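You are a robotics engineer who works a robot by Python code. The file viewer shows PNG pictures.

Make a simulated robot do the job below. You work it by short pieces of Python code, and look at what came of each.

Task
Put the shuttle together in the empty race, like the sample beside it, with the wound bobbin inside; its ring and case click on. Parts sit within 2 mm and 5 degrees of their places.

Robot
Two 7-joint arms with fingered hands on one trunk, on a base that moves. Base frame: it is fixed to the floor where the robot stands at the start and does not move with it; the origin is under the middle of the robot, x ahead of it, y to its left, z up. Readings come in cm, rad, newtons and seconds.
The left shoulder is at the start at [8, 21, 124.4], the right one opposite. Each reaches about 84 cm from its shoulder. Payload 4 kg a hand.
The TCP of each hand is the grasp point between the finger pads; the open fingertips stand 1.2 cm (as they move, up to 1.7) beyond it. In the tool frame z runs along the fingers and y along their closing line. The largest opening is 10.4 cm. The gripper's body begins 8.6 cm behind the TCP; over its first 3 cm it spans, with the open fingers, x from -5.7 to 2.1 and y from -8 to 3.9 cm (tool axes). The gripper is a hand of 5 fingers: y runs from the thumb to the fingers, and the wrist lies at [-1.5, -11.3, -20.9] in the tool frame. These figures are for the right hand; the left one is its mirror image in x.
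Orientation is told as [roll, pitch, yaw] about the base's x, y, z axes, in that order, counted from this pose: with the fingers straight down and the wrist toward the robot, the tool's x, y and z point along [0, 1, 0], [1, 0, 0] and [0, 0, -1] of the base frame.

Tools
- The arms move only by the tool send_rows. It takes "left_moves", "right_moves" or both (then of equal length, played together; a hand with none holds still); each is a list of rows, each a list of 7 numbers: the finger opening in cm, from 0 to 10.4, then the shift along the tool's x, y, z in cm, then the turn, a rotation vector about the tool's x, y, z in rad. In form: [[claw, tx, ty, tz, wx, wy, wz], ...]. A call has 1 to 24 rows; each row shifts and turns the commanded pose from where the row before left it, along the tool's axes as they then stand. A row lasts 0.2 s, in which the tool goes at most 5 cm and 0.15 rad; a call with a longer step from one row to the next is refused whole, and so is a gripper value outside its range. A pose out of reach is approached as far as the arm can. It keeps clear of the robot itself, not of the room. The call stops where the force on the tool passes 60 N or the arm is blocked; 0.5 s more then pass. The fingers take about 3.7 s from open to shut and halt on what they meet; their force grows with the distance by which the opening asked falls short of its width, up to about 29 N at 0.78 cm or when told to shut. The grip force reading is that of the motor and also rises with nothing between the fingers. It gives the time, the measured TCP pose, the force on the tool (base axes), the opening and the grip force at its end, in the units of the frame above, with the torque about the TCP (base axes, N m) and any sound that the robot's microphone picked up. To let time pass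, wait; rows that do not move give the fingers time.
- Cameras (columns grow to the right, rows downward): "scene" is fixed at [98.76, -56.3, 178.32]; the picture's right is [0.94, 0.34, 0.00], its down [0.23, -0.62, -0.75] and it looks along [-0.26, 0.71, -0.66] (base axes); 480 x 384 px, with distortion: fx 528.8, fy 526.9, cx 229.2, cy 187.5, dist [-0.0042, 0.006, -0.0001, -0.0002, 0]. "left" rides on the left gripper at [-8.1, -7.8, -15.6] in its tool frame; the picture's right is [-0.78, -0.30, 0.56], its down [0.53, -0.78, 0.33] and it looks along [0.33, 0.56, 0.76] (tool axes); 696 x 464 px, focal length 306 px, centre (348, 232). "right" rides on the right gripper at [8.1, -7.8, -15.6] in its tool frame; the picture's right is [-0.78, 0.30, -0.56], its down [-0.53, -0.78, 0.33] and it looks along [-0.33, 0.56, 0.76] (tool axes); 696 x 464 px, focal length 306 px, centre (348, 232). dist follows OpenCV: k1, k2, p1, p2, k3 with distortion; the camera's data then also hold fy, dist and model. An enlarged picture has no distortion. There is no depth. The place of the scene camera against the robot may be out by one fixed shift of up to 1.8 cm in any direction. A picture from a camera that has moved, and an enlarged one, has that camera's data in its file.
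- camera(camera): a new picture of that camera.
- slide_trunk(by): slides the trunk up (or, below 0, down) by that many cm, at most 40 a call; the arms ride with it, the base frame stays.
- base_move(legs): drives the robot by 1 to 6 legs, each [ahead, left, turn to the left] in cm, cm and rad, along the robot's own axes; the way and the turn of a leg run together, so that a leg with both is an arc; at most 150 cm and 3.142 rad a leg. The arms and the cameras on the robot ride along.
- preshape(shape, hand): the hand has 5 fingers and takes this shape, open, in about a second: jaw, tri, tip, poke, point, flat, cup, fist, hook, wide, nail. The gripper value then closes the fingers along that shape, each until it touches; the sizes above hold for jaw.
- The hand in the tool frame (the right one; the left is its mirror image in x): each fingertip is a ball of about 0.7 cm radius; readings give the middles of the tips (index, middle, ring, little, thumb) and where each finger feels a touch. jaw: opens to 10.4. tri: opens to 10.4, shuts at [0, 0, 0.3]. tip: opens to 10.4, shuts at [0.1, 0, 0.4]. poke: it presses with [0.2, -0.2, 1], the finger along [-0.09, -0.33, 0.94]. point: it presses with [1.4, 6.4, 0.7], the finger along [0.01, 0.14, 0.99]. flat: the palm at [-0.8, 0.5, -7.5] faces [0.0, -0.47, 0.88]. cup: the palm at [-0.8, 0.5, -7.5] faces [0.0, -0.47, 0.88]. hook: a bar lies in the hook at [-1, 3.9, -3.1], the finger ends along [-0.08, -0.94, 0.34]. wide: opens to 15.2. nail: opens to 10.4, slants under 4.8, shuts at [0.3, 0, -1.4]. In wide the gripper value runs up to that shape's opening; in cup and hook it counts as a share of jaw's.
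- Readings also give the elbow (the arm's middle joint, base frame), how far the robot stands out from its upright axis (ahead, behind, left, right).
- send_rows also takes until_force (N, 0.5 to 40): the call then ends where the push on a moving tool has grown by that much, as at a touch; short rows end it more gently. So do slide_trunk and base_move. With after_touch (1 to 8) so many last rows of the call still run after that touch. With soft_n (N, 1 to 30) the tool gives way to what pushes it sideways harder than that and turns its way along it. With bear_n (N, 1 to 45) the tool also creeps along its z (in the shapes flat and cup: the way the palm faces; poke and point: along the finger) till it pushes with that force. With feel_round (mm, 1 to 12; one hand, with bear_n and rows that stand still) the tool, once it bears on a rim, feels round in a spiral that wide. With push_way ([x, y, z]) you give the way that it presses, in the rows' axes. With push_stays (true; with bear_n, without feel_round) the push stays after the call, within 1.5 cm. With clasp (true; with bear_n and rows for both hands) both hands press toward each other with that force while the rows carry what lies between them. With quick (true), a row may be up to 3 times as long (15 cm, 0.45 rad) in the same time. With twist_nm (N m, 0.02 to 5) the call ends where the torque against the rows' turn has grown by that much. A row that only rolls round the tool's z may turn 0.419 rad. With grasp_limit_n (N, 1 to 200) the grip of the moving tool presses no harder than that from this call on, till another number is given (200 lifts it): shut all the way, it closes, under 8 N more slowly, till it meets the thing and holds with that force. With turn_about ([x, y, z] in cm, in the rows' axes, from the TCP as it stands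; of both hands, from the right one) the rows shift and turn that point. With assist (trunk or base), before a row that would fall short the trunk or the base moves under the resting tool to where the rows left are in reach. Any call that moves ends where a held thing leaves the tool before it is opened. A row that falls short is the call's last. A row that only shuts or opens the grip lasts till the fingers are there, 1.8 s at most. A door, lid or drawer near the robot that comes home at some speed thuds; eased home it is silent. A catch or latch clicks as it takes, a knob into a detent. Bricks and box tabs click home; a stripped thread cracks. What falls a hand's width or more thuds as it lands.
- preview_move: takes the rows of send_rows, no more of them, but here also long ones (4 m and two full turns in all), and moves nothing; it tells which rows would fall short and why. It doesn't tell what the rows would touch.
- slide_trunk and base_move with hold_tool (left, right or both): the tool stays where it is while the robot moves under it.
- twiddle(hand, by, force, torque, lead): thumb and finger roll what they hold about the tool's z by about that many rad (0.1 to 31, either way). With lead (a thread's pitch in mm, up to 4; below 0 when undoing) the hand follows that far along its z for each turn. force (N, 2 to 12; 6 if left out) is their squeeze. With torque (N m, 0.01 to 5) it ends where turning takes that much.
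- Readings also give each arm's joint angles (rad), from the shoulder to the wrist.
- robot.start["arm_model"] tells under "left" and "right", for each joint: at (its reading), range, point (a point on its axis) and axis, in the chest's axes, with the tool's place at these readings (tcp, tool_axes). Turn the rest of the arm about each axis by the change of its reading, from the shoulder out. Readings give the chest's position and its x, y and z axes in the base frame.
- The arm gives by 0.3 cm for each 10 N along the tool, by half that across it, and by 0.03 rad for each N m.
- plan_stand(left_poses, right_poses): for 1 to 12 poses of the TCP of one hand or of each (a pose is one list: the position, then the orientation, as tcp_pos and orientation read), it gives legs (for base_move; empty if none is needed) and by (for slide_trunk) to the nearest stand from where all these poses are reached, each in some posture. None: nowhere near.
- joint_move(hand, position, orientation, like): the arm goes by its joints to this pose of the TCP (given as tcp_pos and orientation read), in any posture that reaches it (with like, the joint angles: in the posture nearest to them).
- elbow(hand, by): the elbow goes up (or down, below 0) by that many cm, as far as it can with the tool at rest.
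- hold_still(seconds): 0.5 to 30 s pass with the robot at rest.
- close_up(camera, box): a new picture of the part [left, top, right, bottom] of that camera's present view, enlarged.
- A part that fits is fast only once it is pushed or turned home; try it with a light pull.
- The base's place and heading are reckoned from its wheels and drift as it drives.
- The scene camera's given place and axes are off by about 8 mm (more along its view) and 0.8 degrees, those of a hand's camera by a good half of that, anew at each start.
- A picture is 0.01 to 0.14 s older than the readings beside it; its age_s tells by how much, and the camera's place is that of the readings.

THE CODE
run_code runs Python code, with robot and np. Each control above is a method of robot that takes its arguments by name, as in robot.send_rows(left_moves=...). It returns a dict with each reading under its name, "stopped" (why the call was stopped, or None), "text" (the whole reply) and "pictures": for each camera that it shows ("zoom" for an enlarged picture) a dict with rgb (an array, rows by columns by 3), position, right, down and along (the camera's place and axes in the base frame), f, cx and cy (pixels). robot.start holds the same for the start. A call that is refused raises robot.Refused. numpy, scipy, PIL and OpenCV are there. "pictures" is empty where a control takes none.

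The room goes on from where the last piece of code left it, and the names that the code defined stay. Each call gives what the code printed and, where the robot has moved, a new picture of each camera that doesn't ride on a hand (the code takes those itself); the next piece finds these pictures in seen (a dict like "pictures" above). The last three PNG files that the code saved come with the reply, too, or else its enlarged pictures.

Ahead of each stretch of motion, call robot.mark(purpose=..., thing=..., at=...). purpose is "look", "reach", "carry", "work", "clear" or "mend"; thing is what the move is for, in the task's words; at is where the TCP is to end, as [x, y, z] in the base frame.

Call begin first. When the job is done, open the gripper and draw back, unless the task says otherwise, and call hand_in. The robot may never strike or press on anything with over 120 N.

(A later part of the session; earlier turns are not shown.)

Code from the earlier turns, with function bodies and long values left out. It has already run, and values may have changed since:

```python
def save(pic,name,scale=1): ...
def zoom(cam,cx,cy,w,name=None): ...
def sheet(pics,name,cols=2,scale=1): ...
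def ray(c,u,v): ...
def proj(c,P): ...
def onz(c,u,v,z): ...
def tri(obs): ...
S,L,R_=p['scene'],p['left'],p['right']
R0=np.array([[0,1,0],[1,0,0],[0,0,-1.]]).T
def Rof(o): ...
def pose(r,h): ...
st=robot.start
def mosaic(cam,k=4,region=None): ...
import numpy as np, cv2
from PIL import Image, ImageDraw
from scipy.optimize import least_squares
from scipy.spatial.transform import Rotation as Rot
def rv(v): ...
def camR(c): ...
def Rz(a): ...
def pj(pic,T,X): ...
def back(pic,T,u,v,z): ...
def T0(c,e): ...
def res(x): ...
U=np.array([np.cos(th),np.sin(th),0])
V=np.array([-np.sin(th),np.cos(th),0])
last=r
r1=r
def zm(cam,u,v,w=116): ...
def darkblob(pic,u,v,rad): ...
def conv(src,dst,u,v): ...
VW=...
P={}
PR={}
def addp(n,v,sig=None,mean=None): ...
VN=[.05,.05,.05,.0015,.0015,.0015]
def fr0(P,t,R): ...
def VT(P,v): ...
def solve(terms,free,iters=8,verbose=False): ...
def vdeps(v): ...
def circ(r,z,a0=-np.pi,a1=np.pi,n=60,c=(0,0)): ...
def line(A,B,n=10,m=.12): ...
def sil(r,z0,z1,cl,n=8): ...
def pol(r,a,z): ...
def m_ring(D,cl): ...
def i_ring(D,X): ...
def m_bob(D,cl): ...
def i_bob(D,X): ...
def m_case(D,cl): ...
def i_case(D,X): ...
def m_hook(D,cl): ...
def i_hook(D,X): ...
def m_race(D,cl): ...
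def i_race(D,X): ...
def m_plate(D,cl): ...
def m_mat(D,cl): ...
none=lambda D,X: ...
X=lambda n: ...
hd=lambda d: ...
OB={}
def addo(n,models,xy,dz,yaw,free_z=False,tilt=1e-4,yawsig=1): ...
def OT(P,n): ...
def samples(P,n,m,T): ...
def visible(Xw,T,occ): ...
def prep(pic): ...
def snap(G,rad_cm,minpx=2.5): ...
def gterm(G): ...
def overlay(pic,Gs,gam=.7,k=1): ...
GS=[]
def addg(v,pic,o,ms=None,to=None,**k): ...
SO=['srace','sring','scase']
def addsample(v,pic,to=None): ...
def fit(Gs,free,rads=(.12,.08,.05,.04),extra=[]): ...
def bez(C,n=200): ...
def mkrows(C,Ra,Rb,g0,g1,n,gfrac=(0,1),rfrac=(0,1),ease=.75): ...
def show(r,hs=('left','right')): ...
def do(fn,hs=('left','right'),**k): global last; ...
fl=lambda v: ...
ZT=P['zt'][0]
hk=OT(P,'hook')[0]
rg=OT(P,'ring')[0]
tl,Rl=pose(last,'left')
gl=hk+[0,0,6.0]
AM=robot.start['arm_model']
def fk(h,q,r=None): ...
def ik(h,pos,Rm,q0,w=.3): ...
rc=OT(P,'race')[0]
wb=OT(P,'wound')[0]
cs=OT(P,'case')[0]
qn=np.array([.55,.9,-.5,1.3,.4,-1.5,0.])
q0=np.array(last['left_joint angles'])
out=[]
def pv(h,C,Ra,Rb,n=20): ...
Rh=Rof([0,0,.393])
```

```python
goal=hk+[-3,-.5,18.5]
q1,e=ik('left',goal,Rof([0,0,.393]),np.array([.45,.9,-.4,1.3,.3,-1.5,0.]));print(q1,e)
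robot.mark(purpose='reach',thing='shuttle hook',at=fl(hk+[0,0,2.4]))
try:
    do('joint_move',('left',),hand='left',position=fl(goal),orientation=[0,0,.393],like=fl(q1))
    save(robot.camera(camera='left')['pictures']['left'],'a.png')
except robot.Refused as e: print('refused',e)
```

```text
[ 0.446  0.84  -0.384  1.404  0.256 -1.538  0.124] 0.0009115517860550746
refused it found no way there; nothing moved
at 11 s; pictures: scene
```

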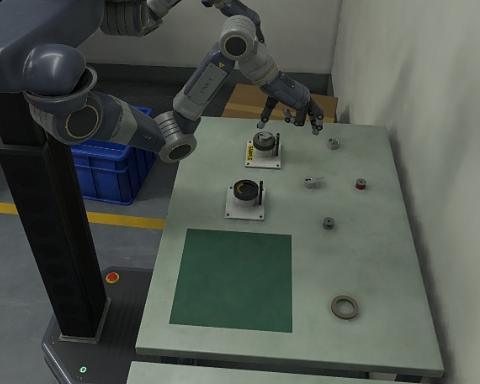

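```python
sm=OT(P,'srace')[0]
hp=np.array([[0,6.6,.5],[0,-6.8,.5],[0,5.9,1],[0,-5.9,1],[5.8,3,-2],[0,3,-1],[-10,-8,-14]])
def clear(t,R):
    Q=t+hp@R.T;d=np.hypot(np.maximum(np.linalg.norm(Q[:,:2]-sm[:2],axis=1)-4.2,0),np.maximum(Q[:,2]-90.1,0));return d.min(),Q[:,2].min()-ZT
out=[]
for u in [-8,-5,-2,1]:
 for v in [30,34,38]:
  for z in [91,93,95]:
    pos=rc+u*U+v*V;pos[2]=z
    for a,b in [(1.4,-1.2),(1,-.9),(.5,-.4),(0,.2),(-.4,.7)]:
        q1,e=ik('left',pos,Rof([0,0,.35]),np.array([a,.6,b,2,.3,-1.7,0.]),.15)
        if e>.1: continue
        tr_=[fk('left',q0+s*(q1-q0)) for s in np.linspace(0,1,15)]
        T=np.array([t[0] for t in tr_]);tilt=max(np.arccos(min(1,-t[1][2,2])) for t in tr_)
        cl=np.min([clear(t[0],t[1]) for t in tr_],0)
        ln=np.linalg.norm(np.diff(T,axis=0),axis=1).sum()+np.linalg.norm(pos-gl)
        out.append((round(ln,1),u,v,z,round(T[:,2].min(),1),round(tilt,2),cl.round(1),q1))
for o in sorted([o for o in out if o[4]>o[3]-4.5 and o[6].min()>3],key=lambda o:o[0])[:40]: print(*o)
```

```text
61.0 -2 30 91 88.2 0.25 [5.  3.9] [-0.292 -0.026  0.804  2.142  0.266 -1.521 -0.348]
61.6 -5 30 91 89.0 0.23 [5.7 4.9] [-0.251 -0.164  0.783  2.221  0.353 -1.49  -0.318]
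61.6 -5 30 93 90.2 0.24 [5.8 5.9] [-0.256 -0.081  0.825  2.258  0.331 -1.601 -0.349]
61.7 -2 30 93 89.1 0.26 [4.7 4.8] [-0.277  0.053  0.819  2.176  0.235 -1.621 -0.381]
62.4 -5 34 91 88.8 0.24 [9.1 4.7] [-0.182 -0.032  0.918  2.143  0.394 -1.577 -0.528]
62.6 -5 30 95 91.1 0.26 [6.  6.6] [-0.246  0.02   0.853  2.289  0.294 -1.719 -0.392]
62.8 -8 30 93 90.9 0.24 [7.2 6.6] [-0.188 -0.222  0.801  2.331  0.431 -1.561 -0.332]
62.9 -8 30 95 92.0 0.25 [7.6 7.7] [-0.203 -0.118  0.861  2.365  0.408 -1.692 -0.366]
63.0 -2 34 91 87.8 0.26 [8.  3.5] [-0.182  0.092  0.887  2.069  0.294 -1.587 -0.548]
63.2 -8 30 91 89.6 0.23 [6.8 5.5] [-0.172 -0.3    0.744  2.292  0.44  -1.444 -0.313]
63.2 -8 34 91 89.6 0.23 [10.4  5.6] [-0.133 -0.164  0.912  2.208  0.502 -1.549 -0.515]
63.3 -8 34 93 90.8 0.24 [10.2  6.6] [-0.135 -0.068  0.961  2.244  0.468 -1.671 -0.546]
63.4 -5 34 93 89.8 0.26 [8.8 5.5] [-0.154  0.058  0.929  2.177  0.353 -1.685 -0.562]
64.7 -8 34 95 91.5 0.26 [10.   7.2] [-0.105  0.05   0.978  2.275  0.414 -1.801 -0.594]
66.4 -8 38 91 89.0 0.25 [13.1  4.9] [-0.048  0.036  1.034  2.108  0.465 -1.682 -0.746]
67.0 -5 38 91 87.9 0.27 [11.5  3.7] [-0.037  0.135  0.966  2.048  0.366 -1.672 -0.74 ]
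68.1 -8 38 93 89.7 0.27 [12.4  5.4] [ 0.014  0.129  1.009  2.141  0.414 -1.79  -0.775]
68.7 -5 38 93 88.6 0.3 [10.8  4.2] [ 0.018  0.208  0.933  2.08   0.326 -1.764 -0.753]
70.9 -8 30 91 88.0 0.32 [6.8 3.4] [ 0.212 -0.232  0.427  2.291  0.396 -1.493 -0.424]
71.2 -8 30 93 89.1 0.34 [6.8 4.3] [ 0.221 -0.165  0.44   2.331  0.389 -1.6   -0.42 ]
72.1 -8 34 91 87.8 0.34 [9.5 3.3] [ 0.298 -0.112  0.524  2.208  0.462 -1.586 -0.584]
72.7 -8 34 93 88.9 0.36 [9.2 4.1] [ 0.315 -0.045  0.528  2.244  0.448 -1.686 -0.577]
at 11 s; pictures: none, as the robot has not moved
```

```python
pos=rc-3*U+31.5*V;pos[2]=93.3
q1,e=ik('left',pos,Rof([0,0,.35]),np.array([-.33,.6,.62,2,.3,-1.7,0.]),.15);print(q1,e)
tr_=[fk('left',q0+s*(q1-q0)) for s in np.linspace(0,1,15)];print(min(t[0][2] for t in tr_),np.min([clear(t[0],t[1]) for t in tr_],0))
robot.mark(purpose='reach',thing='shuttle hook',at=fl(hk+[0,0,2.4]))
try:
    do('joint_move',('left',),hand='left',position=fl(pos),orientation=[0,0,.35],like=fl(q1))
    tl,Rl=pose(last,'left');tr,Rr=pose(last,'right')
    gl=hk+[0,0,5.5];gr=rg+[0,0,4.0]
    rowsL=mkrows([tl,gl+[-7,-.6,6],gl],Rl,Rof([0,0,.393]),9.8,2.0,17,gfrac=(0,.9))
    rowsR=mkrows([tr,gr+[-2,2,11],gr],Rr,Rof([0,0,.45]),10.2,7.6,17,gfrac=(0,.4))
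    print(robot.preview_move(left_moves=rowsL,right_moves=rowsR)['text'])
except robot.Refused as e: print('refused',e)
```

```text
[-0.156  0.061  0.782  2.182  0.278 -1.655 -0.444] 0.0008028306629079441
89.14963769116586 [5.989 4.731]
stopped: None
time: 14.9
left_tcp_pos: [58.8, 70.82, 93.25]
left_orientation: [0.0, 0.002, 0.351]
left_wrist_force: [-0.1, -0.3, 0.2]
left_wrist_torque: [-0.02, 0.01, 0.01]
left_finger_gap: 9.77
left_grasp_force: 0.0
left_shape: tip
left_fingertips: [[0.0, 5.91, 0.21], [0.91, -0.32, -4.67], [2.49, -0.72, -5.44], [3.63, -0.91, -6.23], [0.09, -6.0, 0.23]]
left_joint angles: [-0.239, 0.056, 0.869, 2.192, 0.279, -1.658, -0.449]
left_elbow: [33.84, 49.75, 94.32]
every row is in reach
left fingertips at the last pose, as now bent (base frame): [[91.6, 76.5, 87.7], [85.6, 75.0, 92.6], [84.7, 76.3, 93.4], [84.1, 77.3, 94.1], [80.7, 72.0, 87.6]]
right fingertips at the last pose, as now bent (base frame): [[105.2, 20.5, 86.0], [106.1, 19.0, 85.9], [100.8, 14.7, 91.8], [101.2, 13.5, 92.4], [95.0, 14.6, 86.1]]
at 16 s; pictures: scene
```

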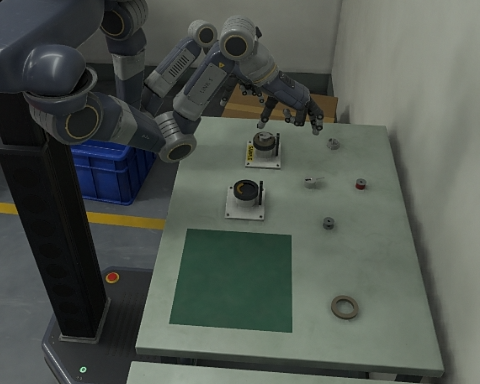

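```python
BODY=np.array([(0,275),(35,275),(165,190),(220,155),(265,152),(292,185),(290,235),(325,275),(300,360),(240,335),(215,395),(155,464),(0,464)])
def handmask(h,pic,r):
    mk=np.zeros((464,696),'uint8');B=BODY.copy()
    if h=='right':B[:,0]=704-B[:,0];B[:,1]+=16
    cv2.fillPoly(mk,[B.astype(np.int32)],1);return mk.astype(bool)
BB=dict(race=(4.4,4.2,7.9),ring=(3.1,0,1),bob=(1.6,0,1.9),case=(4.2,0,2.2),hook=(2.5,0,2.6))
def zoom_at(v,X,minw=58):
    w=VW[v];cam=w['cam'];T=VT(P,v);W,H=(480,384) if cam=='scene' else (696,464)
    if (((X-T[0])@T[1][:,2])<3).any(): return None
    uv=pj(w['pic'],T,X);lo=np.maximum(uv.min(0),0);hi=np.minimum(uv.max(0),[W,H])
    if (hi-lo<6).any(): return None
    wd=min(W,max(minw,(hi-lo)[0]*1.08,(hi-lo)[1]*1.08*W/H));return zm(cam,*((lo+hi)/2),float(wd))
def bbox(o):
    r,z0,z1=BB[OB[o][0]];t,R=OT(P,o)
    if OB[o][0]=='case': return np.vstack([circ(1.8,0,n=12)[0],circ(1.8,2.2,n=12)[0],[[4.3,0,2.1]]])@R.T+t
    return np.vstack([circ(r,z0,n=12)[0],circ(r,z1,n=12)[0]])@R.T+t
def newview(v,h):
    pic=robot.camera(camera=h)['pictures'][h];VW[v]=dict(cam=h,pic=pic,frame=1,read=last,mask=handmask(h,pic,last),z={});addp('N_'+v,np.zeros(6),VN);return pic
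def shoot(v,objs):
    Gs=[];w=VW[v]
    for o in objs:
        if o=='mat':
            t,R=OT(P,o);a,b=P['D_mat']
            for c in [[a,b,0],[-a,b,0],[-a,-b,0],[a,-b,0]]:
                z=zoom_at(v,circ(4,0,n=8)[0]+t+R@c,116)
                if z: addg(v,z,o,to=Gs,w=.08,thr=4)
            addg(v,w['pic'],o,to=Gs,w=.05,thr=4);continue
        z=zoom_at(v,bbox(o))
        if z is not None:
            w['z'][o]=z
            if o=='srace': addsample(v,z,Gs)
            elif o=='empty': addg(v,z,o,to=Gs,only=['t','hole'])
            else: addg(v,z,o,to=Gs)
        if o in('race','srace'):
            t,R=OT(P,o);z=zoom_at(v,np.array([[i*4.8,j*5.8,1] for i in(-1,1) for j in(-1,1)])@R.T+t)
            if z: addg(v,z,o,['plate'],to=Gs,occ=SO);w['z'][o+'_pl']=z
    return Gs
def locate(v,Gs,free=[]):
    fr=['N_'+v]+free;old=PR['N_'+v];PR['N_'+v]=(old[0],old[1]*[5,5,5,2,2,2])
    sd,c=fit(Gs,fr,(.25,.15,.08,.04,.03));PR['N_'+v]=old
    rs=np.concatenate([gterm(G)[1](P) for G in Gs if len(G['I'])]);print(v,P['N_'+v],'n',len(rs),'med',np.median(abs(rs)).round(2),'inl',(abs(rs)<1.2).mean().round(2));return sd
VW['L0']['read']=VW['R0']['read']=st;VW['L1']['read']=VW['R1']['read']=r1
newview('L2','left');G=shoot('L2',['srace','hook','case','wound','empty','race']);locate('L2',G);GS+=G
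sheet([VW['L2']['pic']]+[overlay(z,G) for z in VW['L2']['z'].values()][:3],'a.png')
robot.mark(purpose='reach',thing='shuttle hook (left hand) and ring (right hand)',at=fl(gl))
do('send_rows',left_moves=rowsL,right_moves=rowsR)
sheet([newview('L3','left'),newview('R3','right')],'b.png')
print(gl,gr)
```

```text
L2 [-0.082  0.015  0.038 -0.001 -0.001 -0.   ] n 823 med 0.45 inl 0.84
stopped: None
time: 24.6
left_tcp_pos: [86.24, 74.31, 87.8]
left_orientation: [0.003, -0.002, 0.394]
left_wrist_force: [-0.1, 0.4, -0.1]
left_wrist_torque: [0.03, 0.0, -0.01]
left_finger_gap: 1.94
left_grasp_force: 0.0
left_shape: tip
left_fingertips: [[0.03, 1.69, 0.4], [0.86, -0.39, -4.73], [2.49, -0.72, -5.44], [3.63, -0.91, -6.23], [0.07, -1.83, 0.26]]
left_joint angles: [-0.119, 0.724, 0.541, 1.148, -0.192, -1.152, -0.272]
left_elbow: [52.15, 53.51, 101.13]
right_tcp_pos: [100.37, 17.28, 86.32]
right_orientation: [0.001, 0.003, 0.454]
right_wrist_force: [-0.8, -0.2, 0.8]
right_wrist_torque: [-0.01, -0.02, -0.03]
right_finger_gap: 7.62
right_grasp_force: 0.1
right_shape: tri
right_fingertips: [[0.82, 4.52, 0.43], [-0.91, 4.42, 0.38], [-2.51, -0.69, -5.54], [-3.71, -0.78, -6.16], [-0.08, -4.61, 0.34]]
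right_joint angles: [-0.152, 0.791, 0.817, 1.098, -0.094, -1.216, -0.81]
right_elbow: [62.51, 20.61, 102.27]
left joints allow a turn about the tool's z of: [1.396, -1.571]
right joints allow a turn about the tool's z of: [1.92, -1.047]
[86.195 74.354 87.762] [100.44   17.271  86.262]
at 25 s; pictures: scene, a.png, b.png
```

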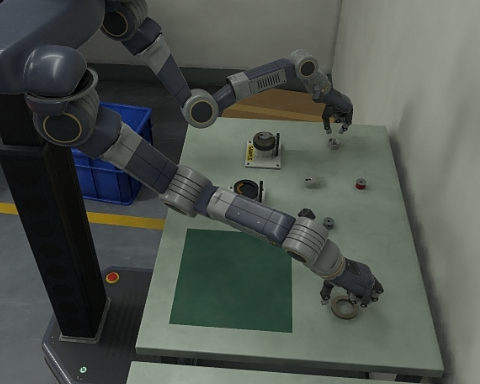

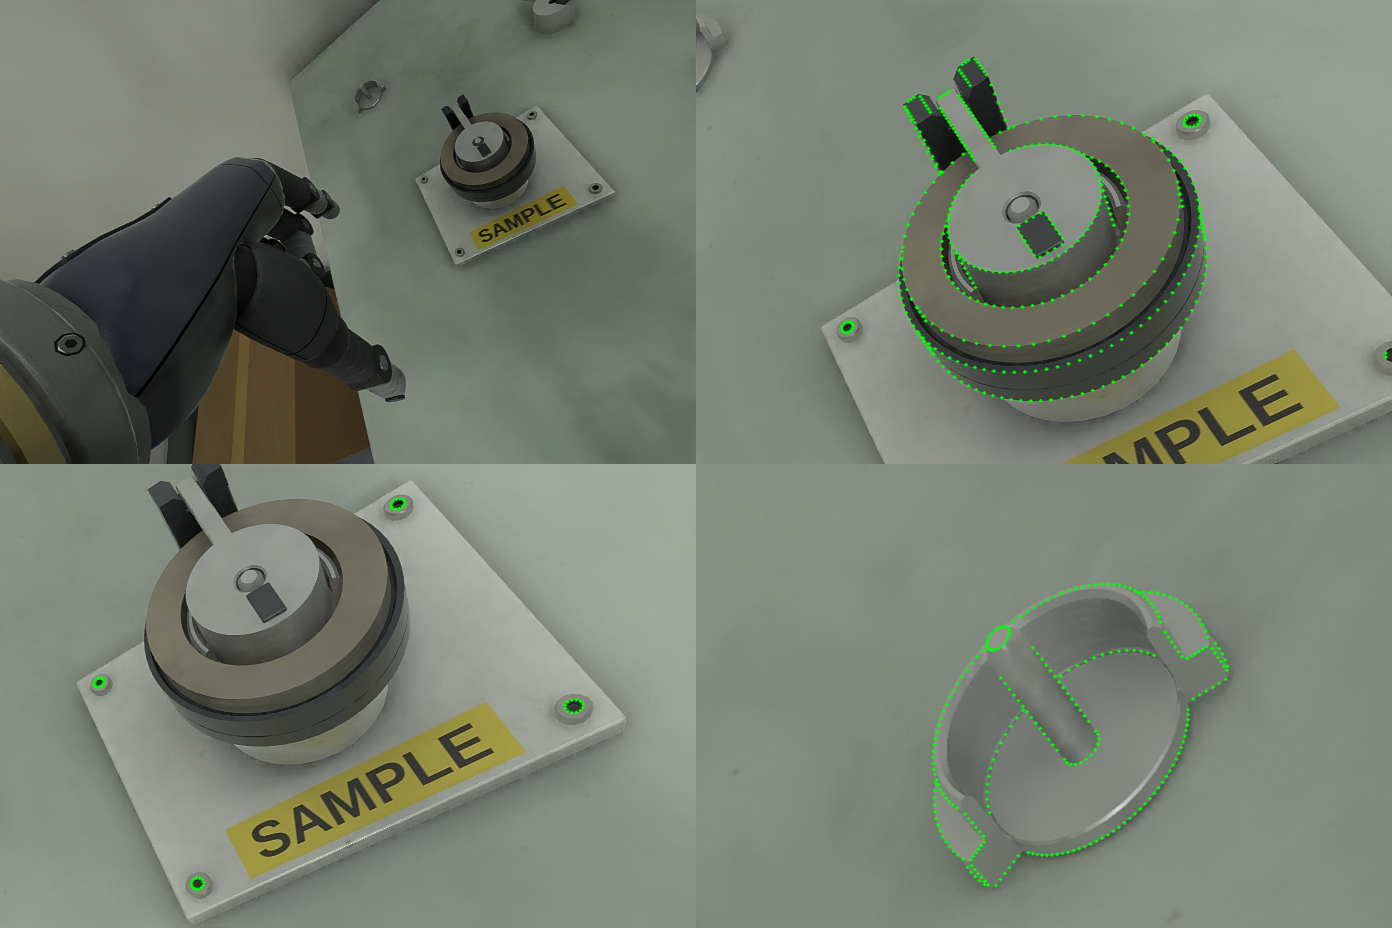

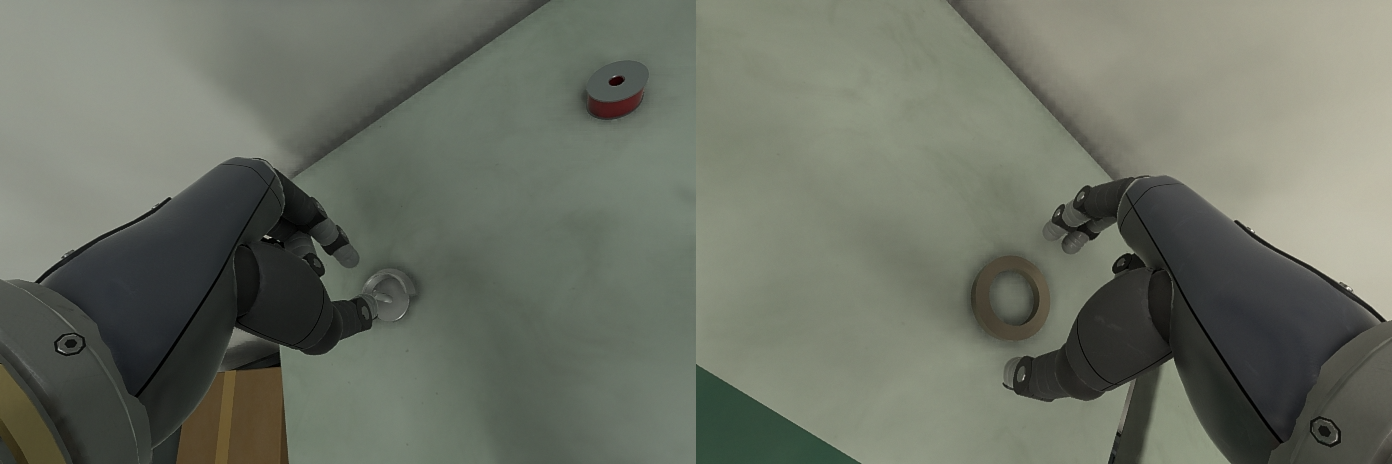

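```python
G=shoot('L3',['hook','wound']);locate('L3',G);GS+=G
G=shoot('R3',['ring','mat']);locate('R3',G);GS+=G
sd,c=fit(GS,[n for n in P if n[:2]!='X_'],(.04,.03))
for n in sd: print(n,P[n],sd[n] if n[0] in 'Ez' else '')
def tool(P,v):
    """tool pose for a hand view: from that camera's fitted pose and the nominal mount"""
    w=VW[v];VT(P,v);n=P['N_'+v];t=w['t']+n[:3];R=rv(n[3:])@w['R'];mt,mR=MNT[w['cam']];Rt=R@mR.T;return t-Rt@mt,Rt
ms={h:[(pose(w['read'],h)[1].T@(w['t']-pose(w['read'],h)[0]),pose(w['read'],h)[1].T@w['R']) for w in VW.values() if w['cam']==h] for h in ['left','right']}
for h in ms: print(np.array([m[0] for m in ms[h]]))
MNT={h:(np.array([8.1*s,-7.78,-15.6]),Rot.from_matrix([m[1] for m in ms[h]]).mean().as_matrix()) for h,s in [('left',-1),('right',1)]}
def ball(im,pic,T,X,r=.7,col=(255,255,0),k=1):
    d=X-T[0];d/=np.linalg.norm(d);a=np.cross(d,[0,0,1]);a/=np.linalg.norm(a);b=np.cross(d,a);q=np.linspace(0,2*np.pi,36,endpoint=False)[:,None]
    for u in pj(pic,T,X+r*(a*np.cos(q)+b*np.sin(q))): cv2.circle(im,tuple(np.round((u*k-.5)*16).astype(int)),18,col,-1,cv2.LINE_AA,4)
def tipsw(v):
    t,R=tool(P,v);return t+np.array(VW[v]['read'][VW[v]['cam']+'_fingertips'])@R.T
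def tipview(v,hv,ids,rad=1.3,extra=None,k=1):
    Xs=tipsw(hv)[ids];Q=np.vstack([Xs+d for d in rad*np.vstack([np.eye(3),-np.eye(3)])]+([extra] if extra is not None else []))
    z=zoom_at(v,Q,32 if v=='S' else 58);im=overlay(z,[],k=k)
    for x in Xs: ball(im,z,VT(P,v),x,k=k)
    return z,im
TZ={}
TZ['L3'],a=tipview('L3','L3',[0,4]);TZ['R3'],b=tipview('R3','R3',[0,1]);TZ['R3t'],c=tipview('R3','R3',[4])
sheet([a,overlay(VW['L3']['z']['hook'],GS),b,c],'a.png')
TZ['SL3'],a=tipview('S','L3',[0,4],extra=bbox('hook'),k=2);TZ['SR3'],b=tipview('S','R3',[0,1,4],k=2)
Image.fromarray(a).save('b.png');Image.fromarray(b).save('c.png')
for v in ['L3','R3']: print(tool(P,v)[0],tipsw(v))
```

```text
L3 [ 0.056 -0.111  0.062 -0.    -0.    -0.   ] n 393 med 0.24 inl 0.9
R3 [-0.146 -0.127  0.061 -0.001  0.    -0.   ] n 191 med 0.33 inl 0.79
E_scene [ 0.562 -0.376  0.581 -0.008  0.008 -0.002] [0.281 0.248 0.238 0.    0.002 0.001]
E_left [-0.055  0.342  0.011 -0.008 -0.003  0.001] [0.207 0.189 0.263 0.001 0.001 0.001]
E_right [ 0.22  -0.082  0.224  0.004 -0.003 -0.001] [0.209 0.185 0.271 0.001 0.001 0.002]
F0 [0.362 0.072 0.004] 
N_L0 [-0.014  0.042  0.015 -0.001  0.001  0.001] 
N_R0 [ 0.014 -0.043  0.068  0.    -0.001 -0.   ] 
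N_L1 [ 0.028 -0.05  -0.056  0.001  0.001 -0.   ] 
N_R1 [-0.001  0.056 -0.095  0.     0.001  0.001] 
D_ring [2.901 1.962 0.911] 
D_bob [1.352 1.792 0.331 0.126] 
D_case [1.571 2.101 0.342 4.081 0.246 2.071 0.453 1.432 0.303 2.208] 
D_hook [2.283 0.642 1.883 1.281 1.594 0.289 1.885 0.29  2.547 0.189] 
D_race [3.196 5.882 2.98  5.599 2.332 1.732 1.12  4.286 3.4   4.189 0.895 7.784 2.336 4.999 0.498 3.043] 
D_plate [4.2   5.199 1.065 0.181] 
D_mat [12.997 14.002] 
zt [82.253] [0.266]
O_race [69.945 41.212  0.    -0.    -0.     0.267] 
O_srace [68.267 62.527 -0.     0.    -0.     0.266] 
O_mat [75.307 17.783  0.001 -0.    -0.     0.267] 
O_ring [100.552  17.462  -0.     -0.     -0.      0.   ] 
O_wound [97.145 58.747 -0.     0.     0.    -0.   ] 
O_empty [91.991 40.953 -0.    -0.    -0.    -0.   ] 
O_case [83.964 54.528  0.     0.    -0.     0.622] 
O_hook [86.06  74.491 -0.    -0.    -0.     0.396] 
O_sring [68.268 62.526  5.665 -0.    -0.    -0.   ] 
O_scase [68.266 62.527  5.328 -0.     0.     0.268] 
N_L2 [-0.056  0.011  0.014 -0.    -0.     0.   ] 
N_L3 [ 0.042  0.007  0.024  0.    -0.001 -0.   ] 
N_R3 [-0.014 -0.024  0.029 -0.001 -0.    -0.   ] 
[[ -8.181  -7.712 -15.563]
 [ -8.003  -7.767 -15.755]
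 [ -8.201  -7.56  -15.635]
 [ -8.102  -7.721 -15.64 ]]
[[  8.199  -7.735 -15.399]
 [  8.081  -7.744 -15.687]
 [  8.112  -7.723 -15.409]]
Traceback (most recent call last):
  File "code21", line 25, in <module>
    TZ['SL3'],a=tipview('S','L3',[0,4],extra=bbox('hook'),k=2);TZ['SR3'],b=tipview('S','R3',[0,1,4],k=2)
                ~~~~~~~^^^^^^^^^^^^^^^^^^^^^^^^^^^^^^^^^^^^^^^
  File "code21", line 19, in tipview
    z=zoom_at(v,Q,32 if v=='S' else 58);im=overlay(z,[],k=k)
                                           ~~~~~~~^^^^^^^^^^
  File "code12", line 113, in overlay
    im=(255*(np.asarray(pic['rgb'])/255.)**gam).astype('uint8');im=cv2.resize(im,None,fx=k,fy=k,interpolation=cv2.INTER_CUBIC)
                        ~~~^^^^^^^
TypeError: 'NoneType' object is not subscriptable
at 25 s; pictures: a.png
```

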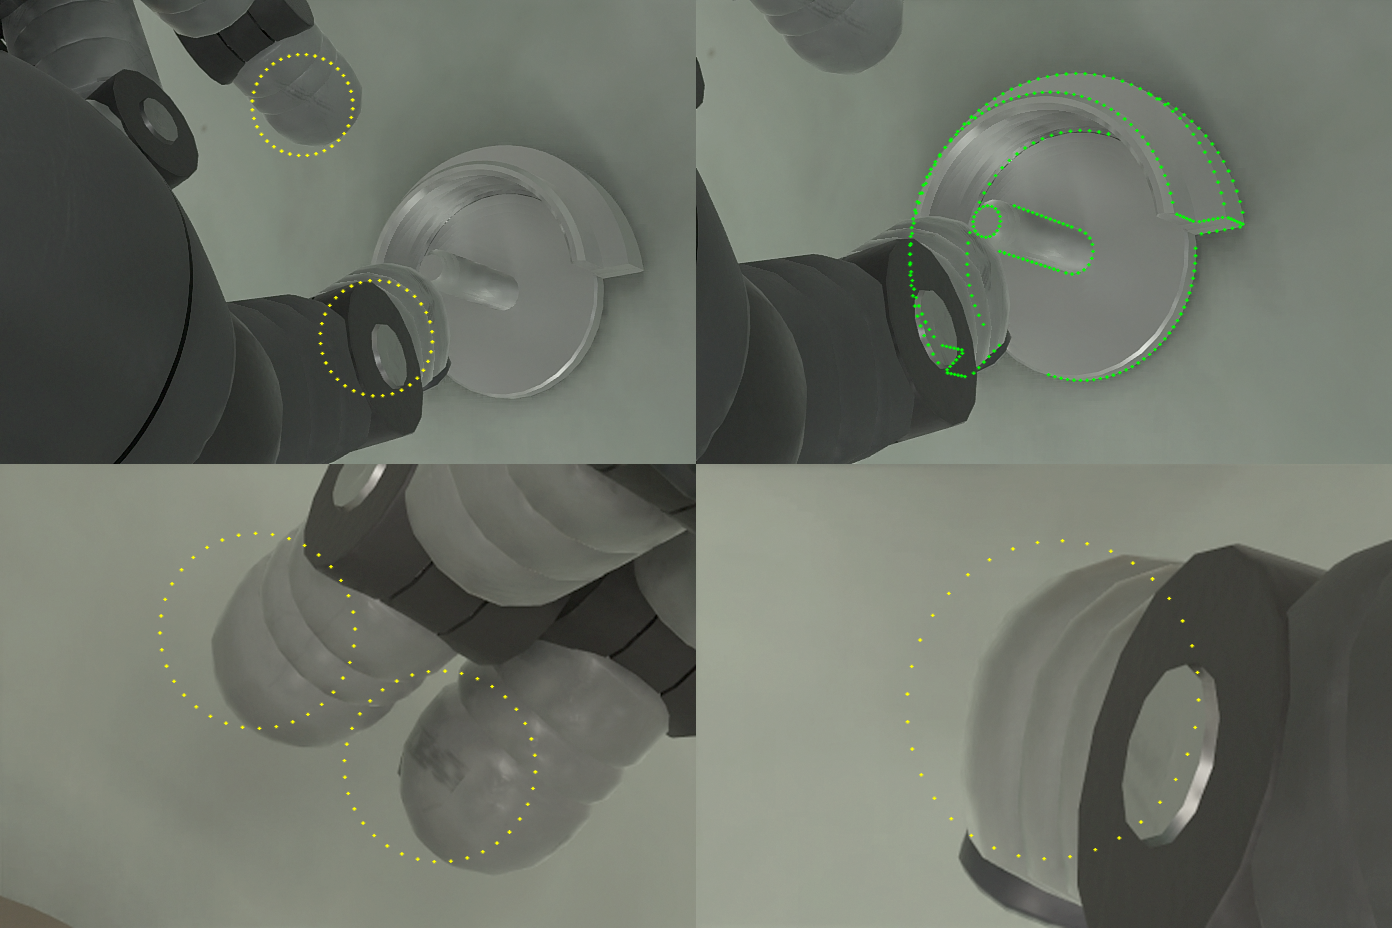

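```python
VW['S']['pic']=S
TZ['SL3'],a=tipview('S','L3',[0,4],extra=bbox('hook'),k=2);TZ['SR3'],b=tipview('S','R3',[0,1,4],k=2)
Image.fromarray(a).save('b.png');Image.fromarray(b).save('c.png')
for v in ['L3','R3']: print(tool(P,v)[0],tipsw(v))
print({k:z['f'] for k,z in TZ.items()})
```

```text
[86.35  74.327 87.86 ] [[87.9   75.003 87.463]
 [85.656 74.957 92.591]
 [84.727 76.335 93.305]
 [84.114 77.312 94.097]
 [84.633 73.691 87.596]]
[100.405  17.281  86.163] [[104.107  19.998  85.72 ]
 [104.776  18.399  85.77 ]
 [100.9    14.727  91.703]
 [101.346  13.609  92.323]
 [ 96.295  15.189  85.836]]
{'L3': 1451.0, 'R3': 2960.5, 'R3t': 3392.5, 'SL3': 7906.6, 'SR3': 4260.6}
at 25 s; pictures: b.png, c.png
```

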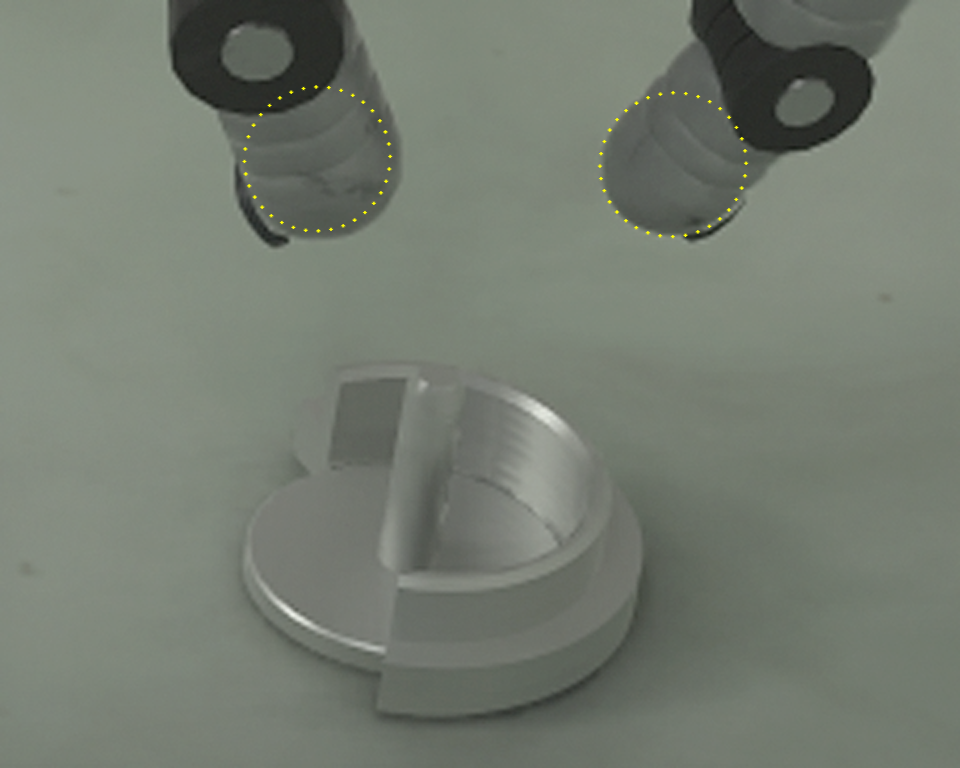

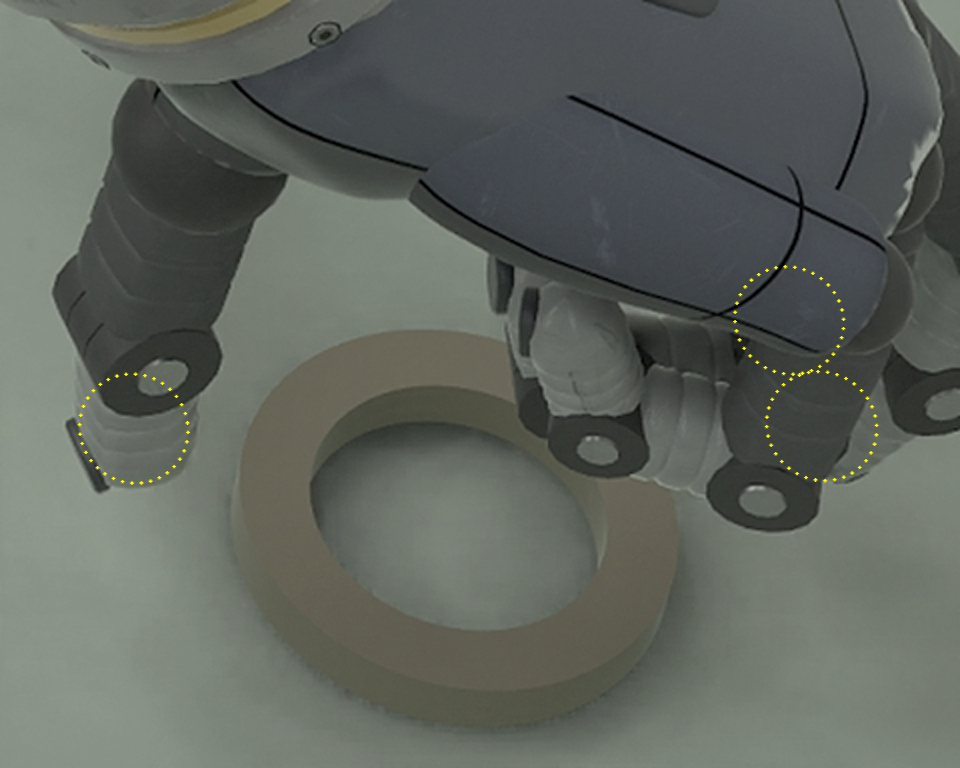

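```python
addp('RT',[.71,.72,.72,.7,.79],.03)
BT=[]
def tipX(P,hv,i):
    t,R=tool(P,hv);return t+R@P[f'T_{hv}_{i}']
def addball(v,pic,hv,i,uvs,off=(0,0),k=1):
    n=f'T_{hv}_{i}'
    if n not in P: addp(n,VW[hv]['read'][VW[hv]['cam']+'_fingertips'][i],.04)
    uv=(np.array(uvs,float)-off)/k;d=np.c_[(uv[:,0]-pic['cx'])/pic['f'],(uv[:,1]-pic['cy'])/pic['f'],np.ones(len(uv))];d/=np.linalg.norm(d,axis=1)[:,None]
    def fn(P):
        t,R=VT(P,v);return (np.linalg.norm(np.cross(d@R.T,tipX(P,hv,i)-t),axis=1)-P['RT'][i])/.025
    BT.append((vdeps(v)+['N_'+hv,n,'RT'],fn,2,1));return BT[-1]
addball('L3',TZ['L3'],'L3',0,[(361,95),(357,118),(342,138),(322,145),(300,143),(280,132)])
addball('L3',TZ['L3'],'L3',4,[(395,265),(418,272),(437,289),(445,312),(447,340)])
addball('S',TZ['SL3'],'L3',4,[(402,165),(396,195),(375,222),(345,235),(315,236)],k=2)
addball('S',TZ['SL3'],'L3',0,[(598,165),(603,135),(604,195),(625,222),(650,233),(675,236)],k=2)
addball('R3',TZ['R3'],'R3',0,[(212,650),(216,680),(240,720),(275,742),(310,746),(225,595)],(0,464))
addball('R3',TZ['R3'],'R3',1,[(402,760),(404,805),(430,848),(470,870),(500,874),(420,715)],(0,464))
addball('R3',TZ['R3t'],'R3',4,[(1125,555),(1070,568),(1015,605),(980,660),(967,750)],(696,464))
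addball('S',TZ['SR3'],'R3',4,[(198,432),(192,460),(172,481),(145,489),(120,487)],k=2)
def allfree(): return [n for n in P if n[:2]!='X_' and not n.startswith('O_h_')]
sd,c=fit(GS,allfree(),(.04,.03),BT)
for n in sd:
    if n[0]!='D':print(n,P[n],sd[n] if n[0] in 'Ez' else '')
print([t[1](P).round(1) for t in BT])
for v,o,ids in [('L3','hook',[0,4]),('R3','ring',[0,1,4])]:
    t,R=tool(P,v);print(v,t,Rot.from_matrix(R@R0.T).as_euler('xyz'),'obj in tool',R.T@(OT(P,o)[0]-t))
```

```text
E_scene [ 0.687 -0.337  0.939 -0.008  0.008 -0.002] [0.143 0.064 0.094 0.    0.001 0.001]
E_left [-0.161  0.547  0.331 -0.007 -0.003  0.001] [0.034 0.032 0.038 0.001 0.001 0.001]
E_right [-0.146 -0.176  0.366  0.004 -0.003 -0.   ] [0.032 0.03  0.045 0.001 0.001 0.001]
F0 [0.25  0.082 0.004] 
N_L0 [-0.014  0.042  0.005 -0.001  0.001  0.001] 
N_R0 [ 0.013 -0.043  0.081  0.    -0.001 -0.   ] 
N_L1 [ 0.012 -0.053 -0.066  0.001  0.001 -0.   ] 
N_R1 [-0.018  0.058 -0.077  0.     0.001  0.001] 
zt [81.989] [0.041]
O_race [69.891 41.503  0.    -0.    -0.     0.266] 
O_srace [68.22  62.819 -0.     0.    -0.     0.266] 
O_mat [75.244 18.071  0.    -0.    -0.     0.266] 
O_ring [100.49   17.739  -0.     -0.     -0.      0.   ] 
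O_wound [97.098 59.029 -0.     0.     0.     0.   ] 
O_empty [91.937 41.236 -0.    -0.    -0.    -0.   ] 
O_case [83.914 54.814  0.    -0.    -0.     0.622] 
O_hook [86.017 74.777 -0.    -0.    -0.     0.396] 
O_sring [68.221 62.818  5.666 -0.    -0.     0.   ] 
O_scase [68.219 62.819  5.327 -0.    -0.     0.267] 
N_L2 [-0.048  0.011  0.004 -0.    -0.     0.   ] 
N_L3 [ 0.048 -0.     0.003  0.    -0.001 -0.   ] 
N_R3 [ 0.004 -0.017  0.051 -0.001 -0.    -0.   ] 
RT [0.704 0.704 0.72  0.7   0.764] 
T_L3_0 [0.014 1.65  0.403] 
T_L3_4 [ 0.075 -1.792  0.288] 
T_R3_0 [0.805 4.497 0.44 ] 
T_R3_1 [-0.924  4.441  0.357] 
T_R3_4 [-0.055 -4.606  0.315] 
[array([-1.5, -0.6,  0.5, -0.3, -1. , -1.3]), array([-0.8, -0. ,  0.3, -0.8, -0.1]), array([-0.3,  0.8,  1.3,  0.4, -0.4]), array([ 0.5,  1. ,  0.7,  0.7,  0. , -0. ]), array([-0.5, -0.1,  0.4,  0.5, -0.1,  0.1]), array([-0.5, -0.3,  0. , -0.1,  0. ,  0.3]), array([-0.1, -0.1,  0.2,  0.1, -0.3]), array([-0. ,  0.2, -0.2, -0.7,  0.1])]
L3 [86.367 74.317 87.839] [ 0.002 -0.002  0.393] obj in tool [ 0.547 -0.161  5.851]
R3 [100.428  17.284  86.189] [0.    0.003 0.453] obj in tool [0.381 0.266 4.199]
at 25 s; pictures: none, as the robot has not moved
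```

```python
def rel(d,g0,g1,n,w=(0,0,0),first=True,gfrac=(0,.7)):
    """small move in the tool's axes; the sideways part comes first (or last)"""
    d=np.array(d,float);C=[np.zeros(3),d*[1,1,.25],d*[1,1,.6],d] if first else [np.zeros(3),d*[0,0,.4],d*[0,0,.75],d]
    return mkrows(C,np.eye(3),rv(w),g0,g1,n,gfrac=gfrac,rfrac=(0,.7) if first else (.3,1))
ZT=P['zt'][0];hk=OT(P,'hook')[0];rg=OT(P,'ring')[0];rc=OT(P,'race')[0];wb=OT(P,'wound')[0];cs=OT(P,'case')[0];sm=OT(P,'srace')[0]
th=P['O_race'][5];U=Rz(th)[:,0];V=Rz(th)[:,1]
robot.mark(purpose='reach',thing='shuttle hook (left hand) and ring (right hand)',at=fl(hk+[0,0,2.42]))
do('send_rows',left_moves=rel([.53,-.14,3.42],2.0,1.5,7),right_moves=rel([.44,.256,2.99],7.6,6.9,7),until_force=4)
newview('L4','left');newview('R4','right')
G=shoot('L4',['hook','wound']);locate('L4',G);GS+=G
G=shoot('R4',['ring','mat']);locate('R4',G);GS+=G
def rep(v,o):
    t,R=tool(P,v);to,Ro=OT(P,o);print(v,t,Rot.from_matrix(R@R0.T).as_euler('xyz'),o,'in tool',R.T@(to-t),'\n tips in part',(tipsw(v)[[0,1,4]]-to)@Ro)
rep('L4','hook');rep('R4','ring')
TZ['L4'],a=tipview('L4','L4',[0,4],extra=bbox('hook'));TZ['R4'],b=tipview('R4','R4',[0,1,4])
sheet([a,b],'a.png')
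TZ['SL4'],a=tipview('S','L4',[0,4],extra=bbox('hook'),k=1.5);TZ['SR4'],b=tipview('S','R4',[0,1,4],k=1.5);sheet([a,b],'b.png')
```

```text
stopped: None
time: 26.7
left_tcp_pos: [85.94, 74.87, 84.42]
left_orientation: [0.003, -0.004, 0.394]
left_wrist_force: [-0.7, -0.8, 2.0]
left_wrist_torque: [0.0, -0.03, -0.01]
left_finger_gap: 1.23
left_grasp_force: 0.1
left_shape: tip
left_fingertips: [[-0.15, 1.45, 0.37], [0.86, -0.39, -4.73], [2.49, -0.72, -5.44], [3.75, -0.82, -6.14], [0.0, -1.56, 0.36]]
left_touch: [[-0.38, 1.72, 1.06], -, -, -, -]
left_joint angles: [-0.099, 0.688, 0.546, 1.084, -0.168, -1.059, -0.288]
left_elbow: [51.27, 53.66, 100.06]
right_tcp_pos: [100.44, 17.67, 83.3]
right_orientation: [0.001, 0.003, 0.454]
right_wrist_force: [0.2, -0.1, -1.1]
right_wrist_torque: [0.02, 0.0, -0.02]
right_finger_gap: 6.98
right_grasp_force: 0.0
right_shape: tri
right_fingertips: [[0.82, 4.17, 0.36], [-0.87, 4.19, 0.44], [-2.51, -0.69, -5.54], [-3.56, -0.82, -6.24], [-0.02, -4.23, 0.35]]
right_joint angles: [-0.148, 0.763, 0.819, 1.031, -0.075, -1.131, -0.817]
right_elbow: [62.14, 20.14, 101.48]
left joints allow a turn about the tool's z of: [1.222, -1.571]
right joints allow a turn about the tool's z of: [1.92, -1.047]
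L4 [ 0.068  0.038  0.081 -0.002 -0.001  0.008] n 250 med 0.4 inl 0.81
R4 [ 0.051  0.042  0.027 -0.     0.    -0.   ] n 177 med 0.3 inl 0.78
L4 [85.932 74.73  84.448] [-0.001 -0.001  0.4  ] hook in tool [0.013 0.096 2.459] 
 tips in part [[ 1.353 -0.155  2.09 ]
 [-0.493  0.851  7.188]
 [-1.657 -0.018  2.098]]
R4 [100.441  17.824  83.255] [-0.     0.003  0.454] ring in tool [-0.097  0.011  1.266] 
 tips in part [[ 3.339  2.649  0.892]
 [ 4.097  1.139  0.813]
 [-3.843 -1.789  0.93 ]]
at 27 s; pictures: scene, a.png, b.png
```

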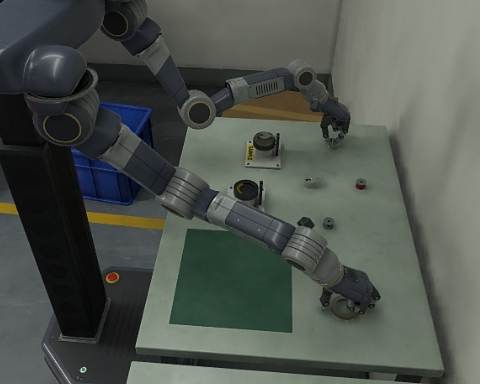

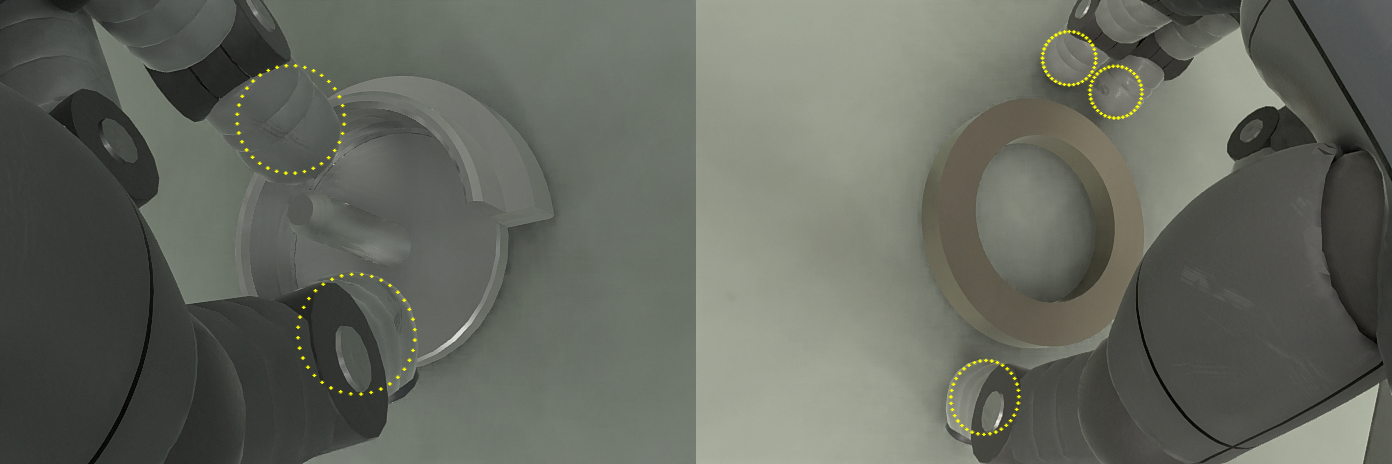

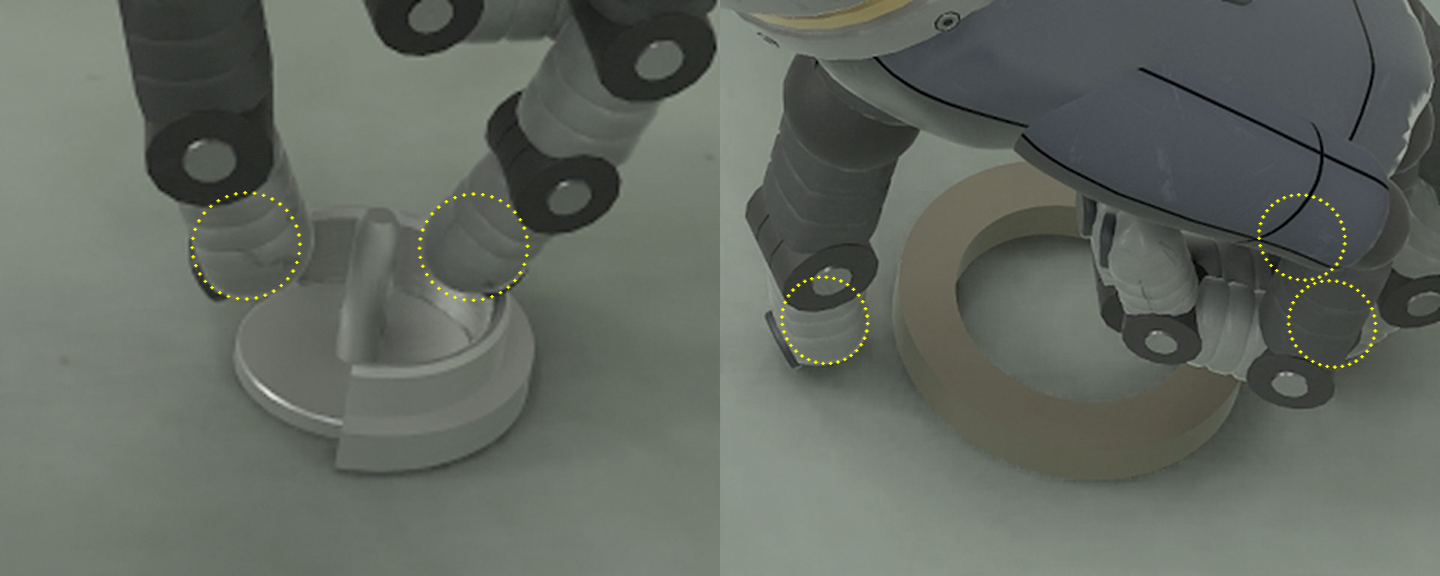

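```python
GS=[G for G in GS if G['v']!='L4']
robot.mark(purpose='reach',thing='shuttle hook (left hand) and ring (right hand)',at=fl(hk+[0,0,2.42]))
z6=[0]*6
do('send_rows',left_moves=[[1.0,0,0.04,0,0,0,0],[0]+z6,[0]+z6,[0]+z6],right_moves=[[6.4,0,0,.1,0,0,0],[4.6]+z6,[4.6]+z6,[4.6]+z6],grasp_limit_n=12)
newview('L5','left');newview('R5','right')
TZ['L5'],a=tipview('L5','L5',[0,4],extra=bbox('hook'));TZ['R5'],b=tipview('R5','R5',[0,1,4])
sheet([a,b],'a.png')
TZ['SL5'],a=tipview('S','L5',[0,4],extra=bbox('hook'),k=1.5);TZ['SR5'],b=tipview('S','R5',[0,1,4],k=1.5);sheet([a,b],'b.png')
```

```text
stopped: None
time: 28.6
left_tcp_pos: [85.97, 74.85, 84.41]
left_orientation: [0.003, -0.004, 0.394]
left_wrist_force: [0.3, -0.3, -0.2]
left_mean force: [-0.13, 0.17, -0.04]
left_wrist_torque: [-0.01, -0.01, -0.02]
left_finger_gap: 0.8
left_grasp_force: 12.5
left_shape: tip
left_fingertips: [[-0.06, 0.71, 0.36], [0.79, -0.21, -5.88], [2.52, -0.58, -6.54], [3.69, -0.57, -7.07], [-0.01, -0.86, 0.21]]
left_touch: [[-0.03, 0.33, 0.28], -, -, -, [-0.13, -0.29, 0.21]]
left_joint angles: [-0.101, 0.688, 0.546, 1.084, -0.168, -1.059, -0.286]
left_elbow: [51.27, 53.66, 100.06]
right_tcp_pos: [100.4, 17.75, 83.27]
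right_orientation: [0.0, 0.002, 0.453]
right_wrist_force: [0.6, 0.8, -0.6]
right_mean force: [0.31, -0.31, 0.06]
right_wrist_torque: [0.03, -0.05, -0.01]
right_finger_gap: 5.14
right_grasp_force: 12.4
right_shape: tri
right_fingertips: [[0.93, 3.33, 0.3], [-0.88, 3.3, 0.37], [-2.52, -0.73, -6.42], [-3.63, -0.78, -6.98], [0.05, -3.23, 0.31]]
right_touch: [[0.87, 3.01, 0.51], [-0.7, 2.96, 0.41], -, -, [0.12, -2.81, 0.31]]
right_joint angles: [-0.148, 0.761, 0.819, 1.03, -0.072, -1.127, -0.819]
right_elbow: [62.14, 20.14, 101.48]
left joints allow a turn about the tool's z of: [1.222, -1.571]
right joints allow a turn about the tool's z of: [1.92, -1.047]
at 29 s; pictures: scene, a.png, b.png
```

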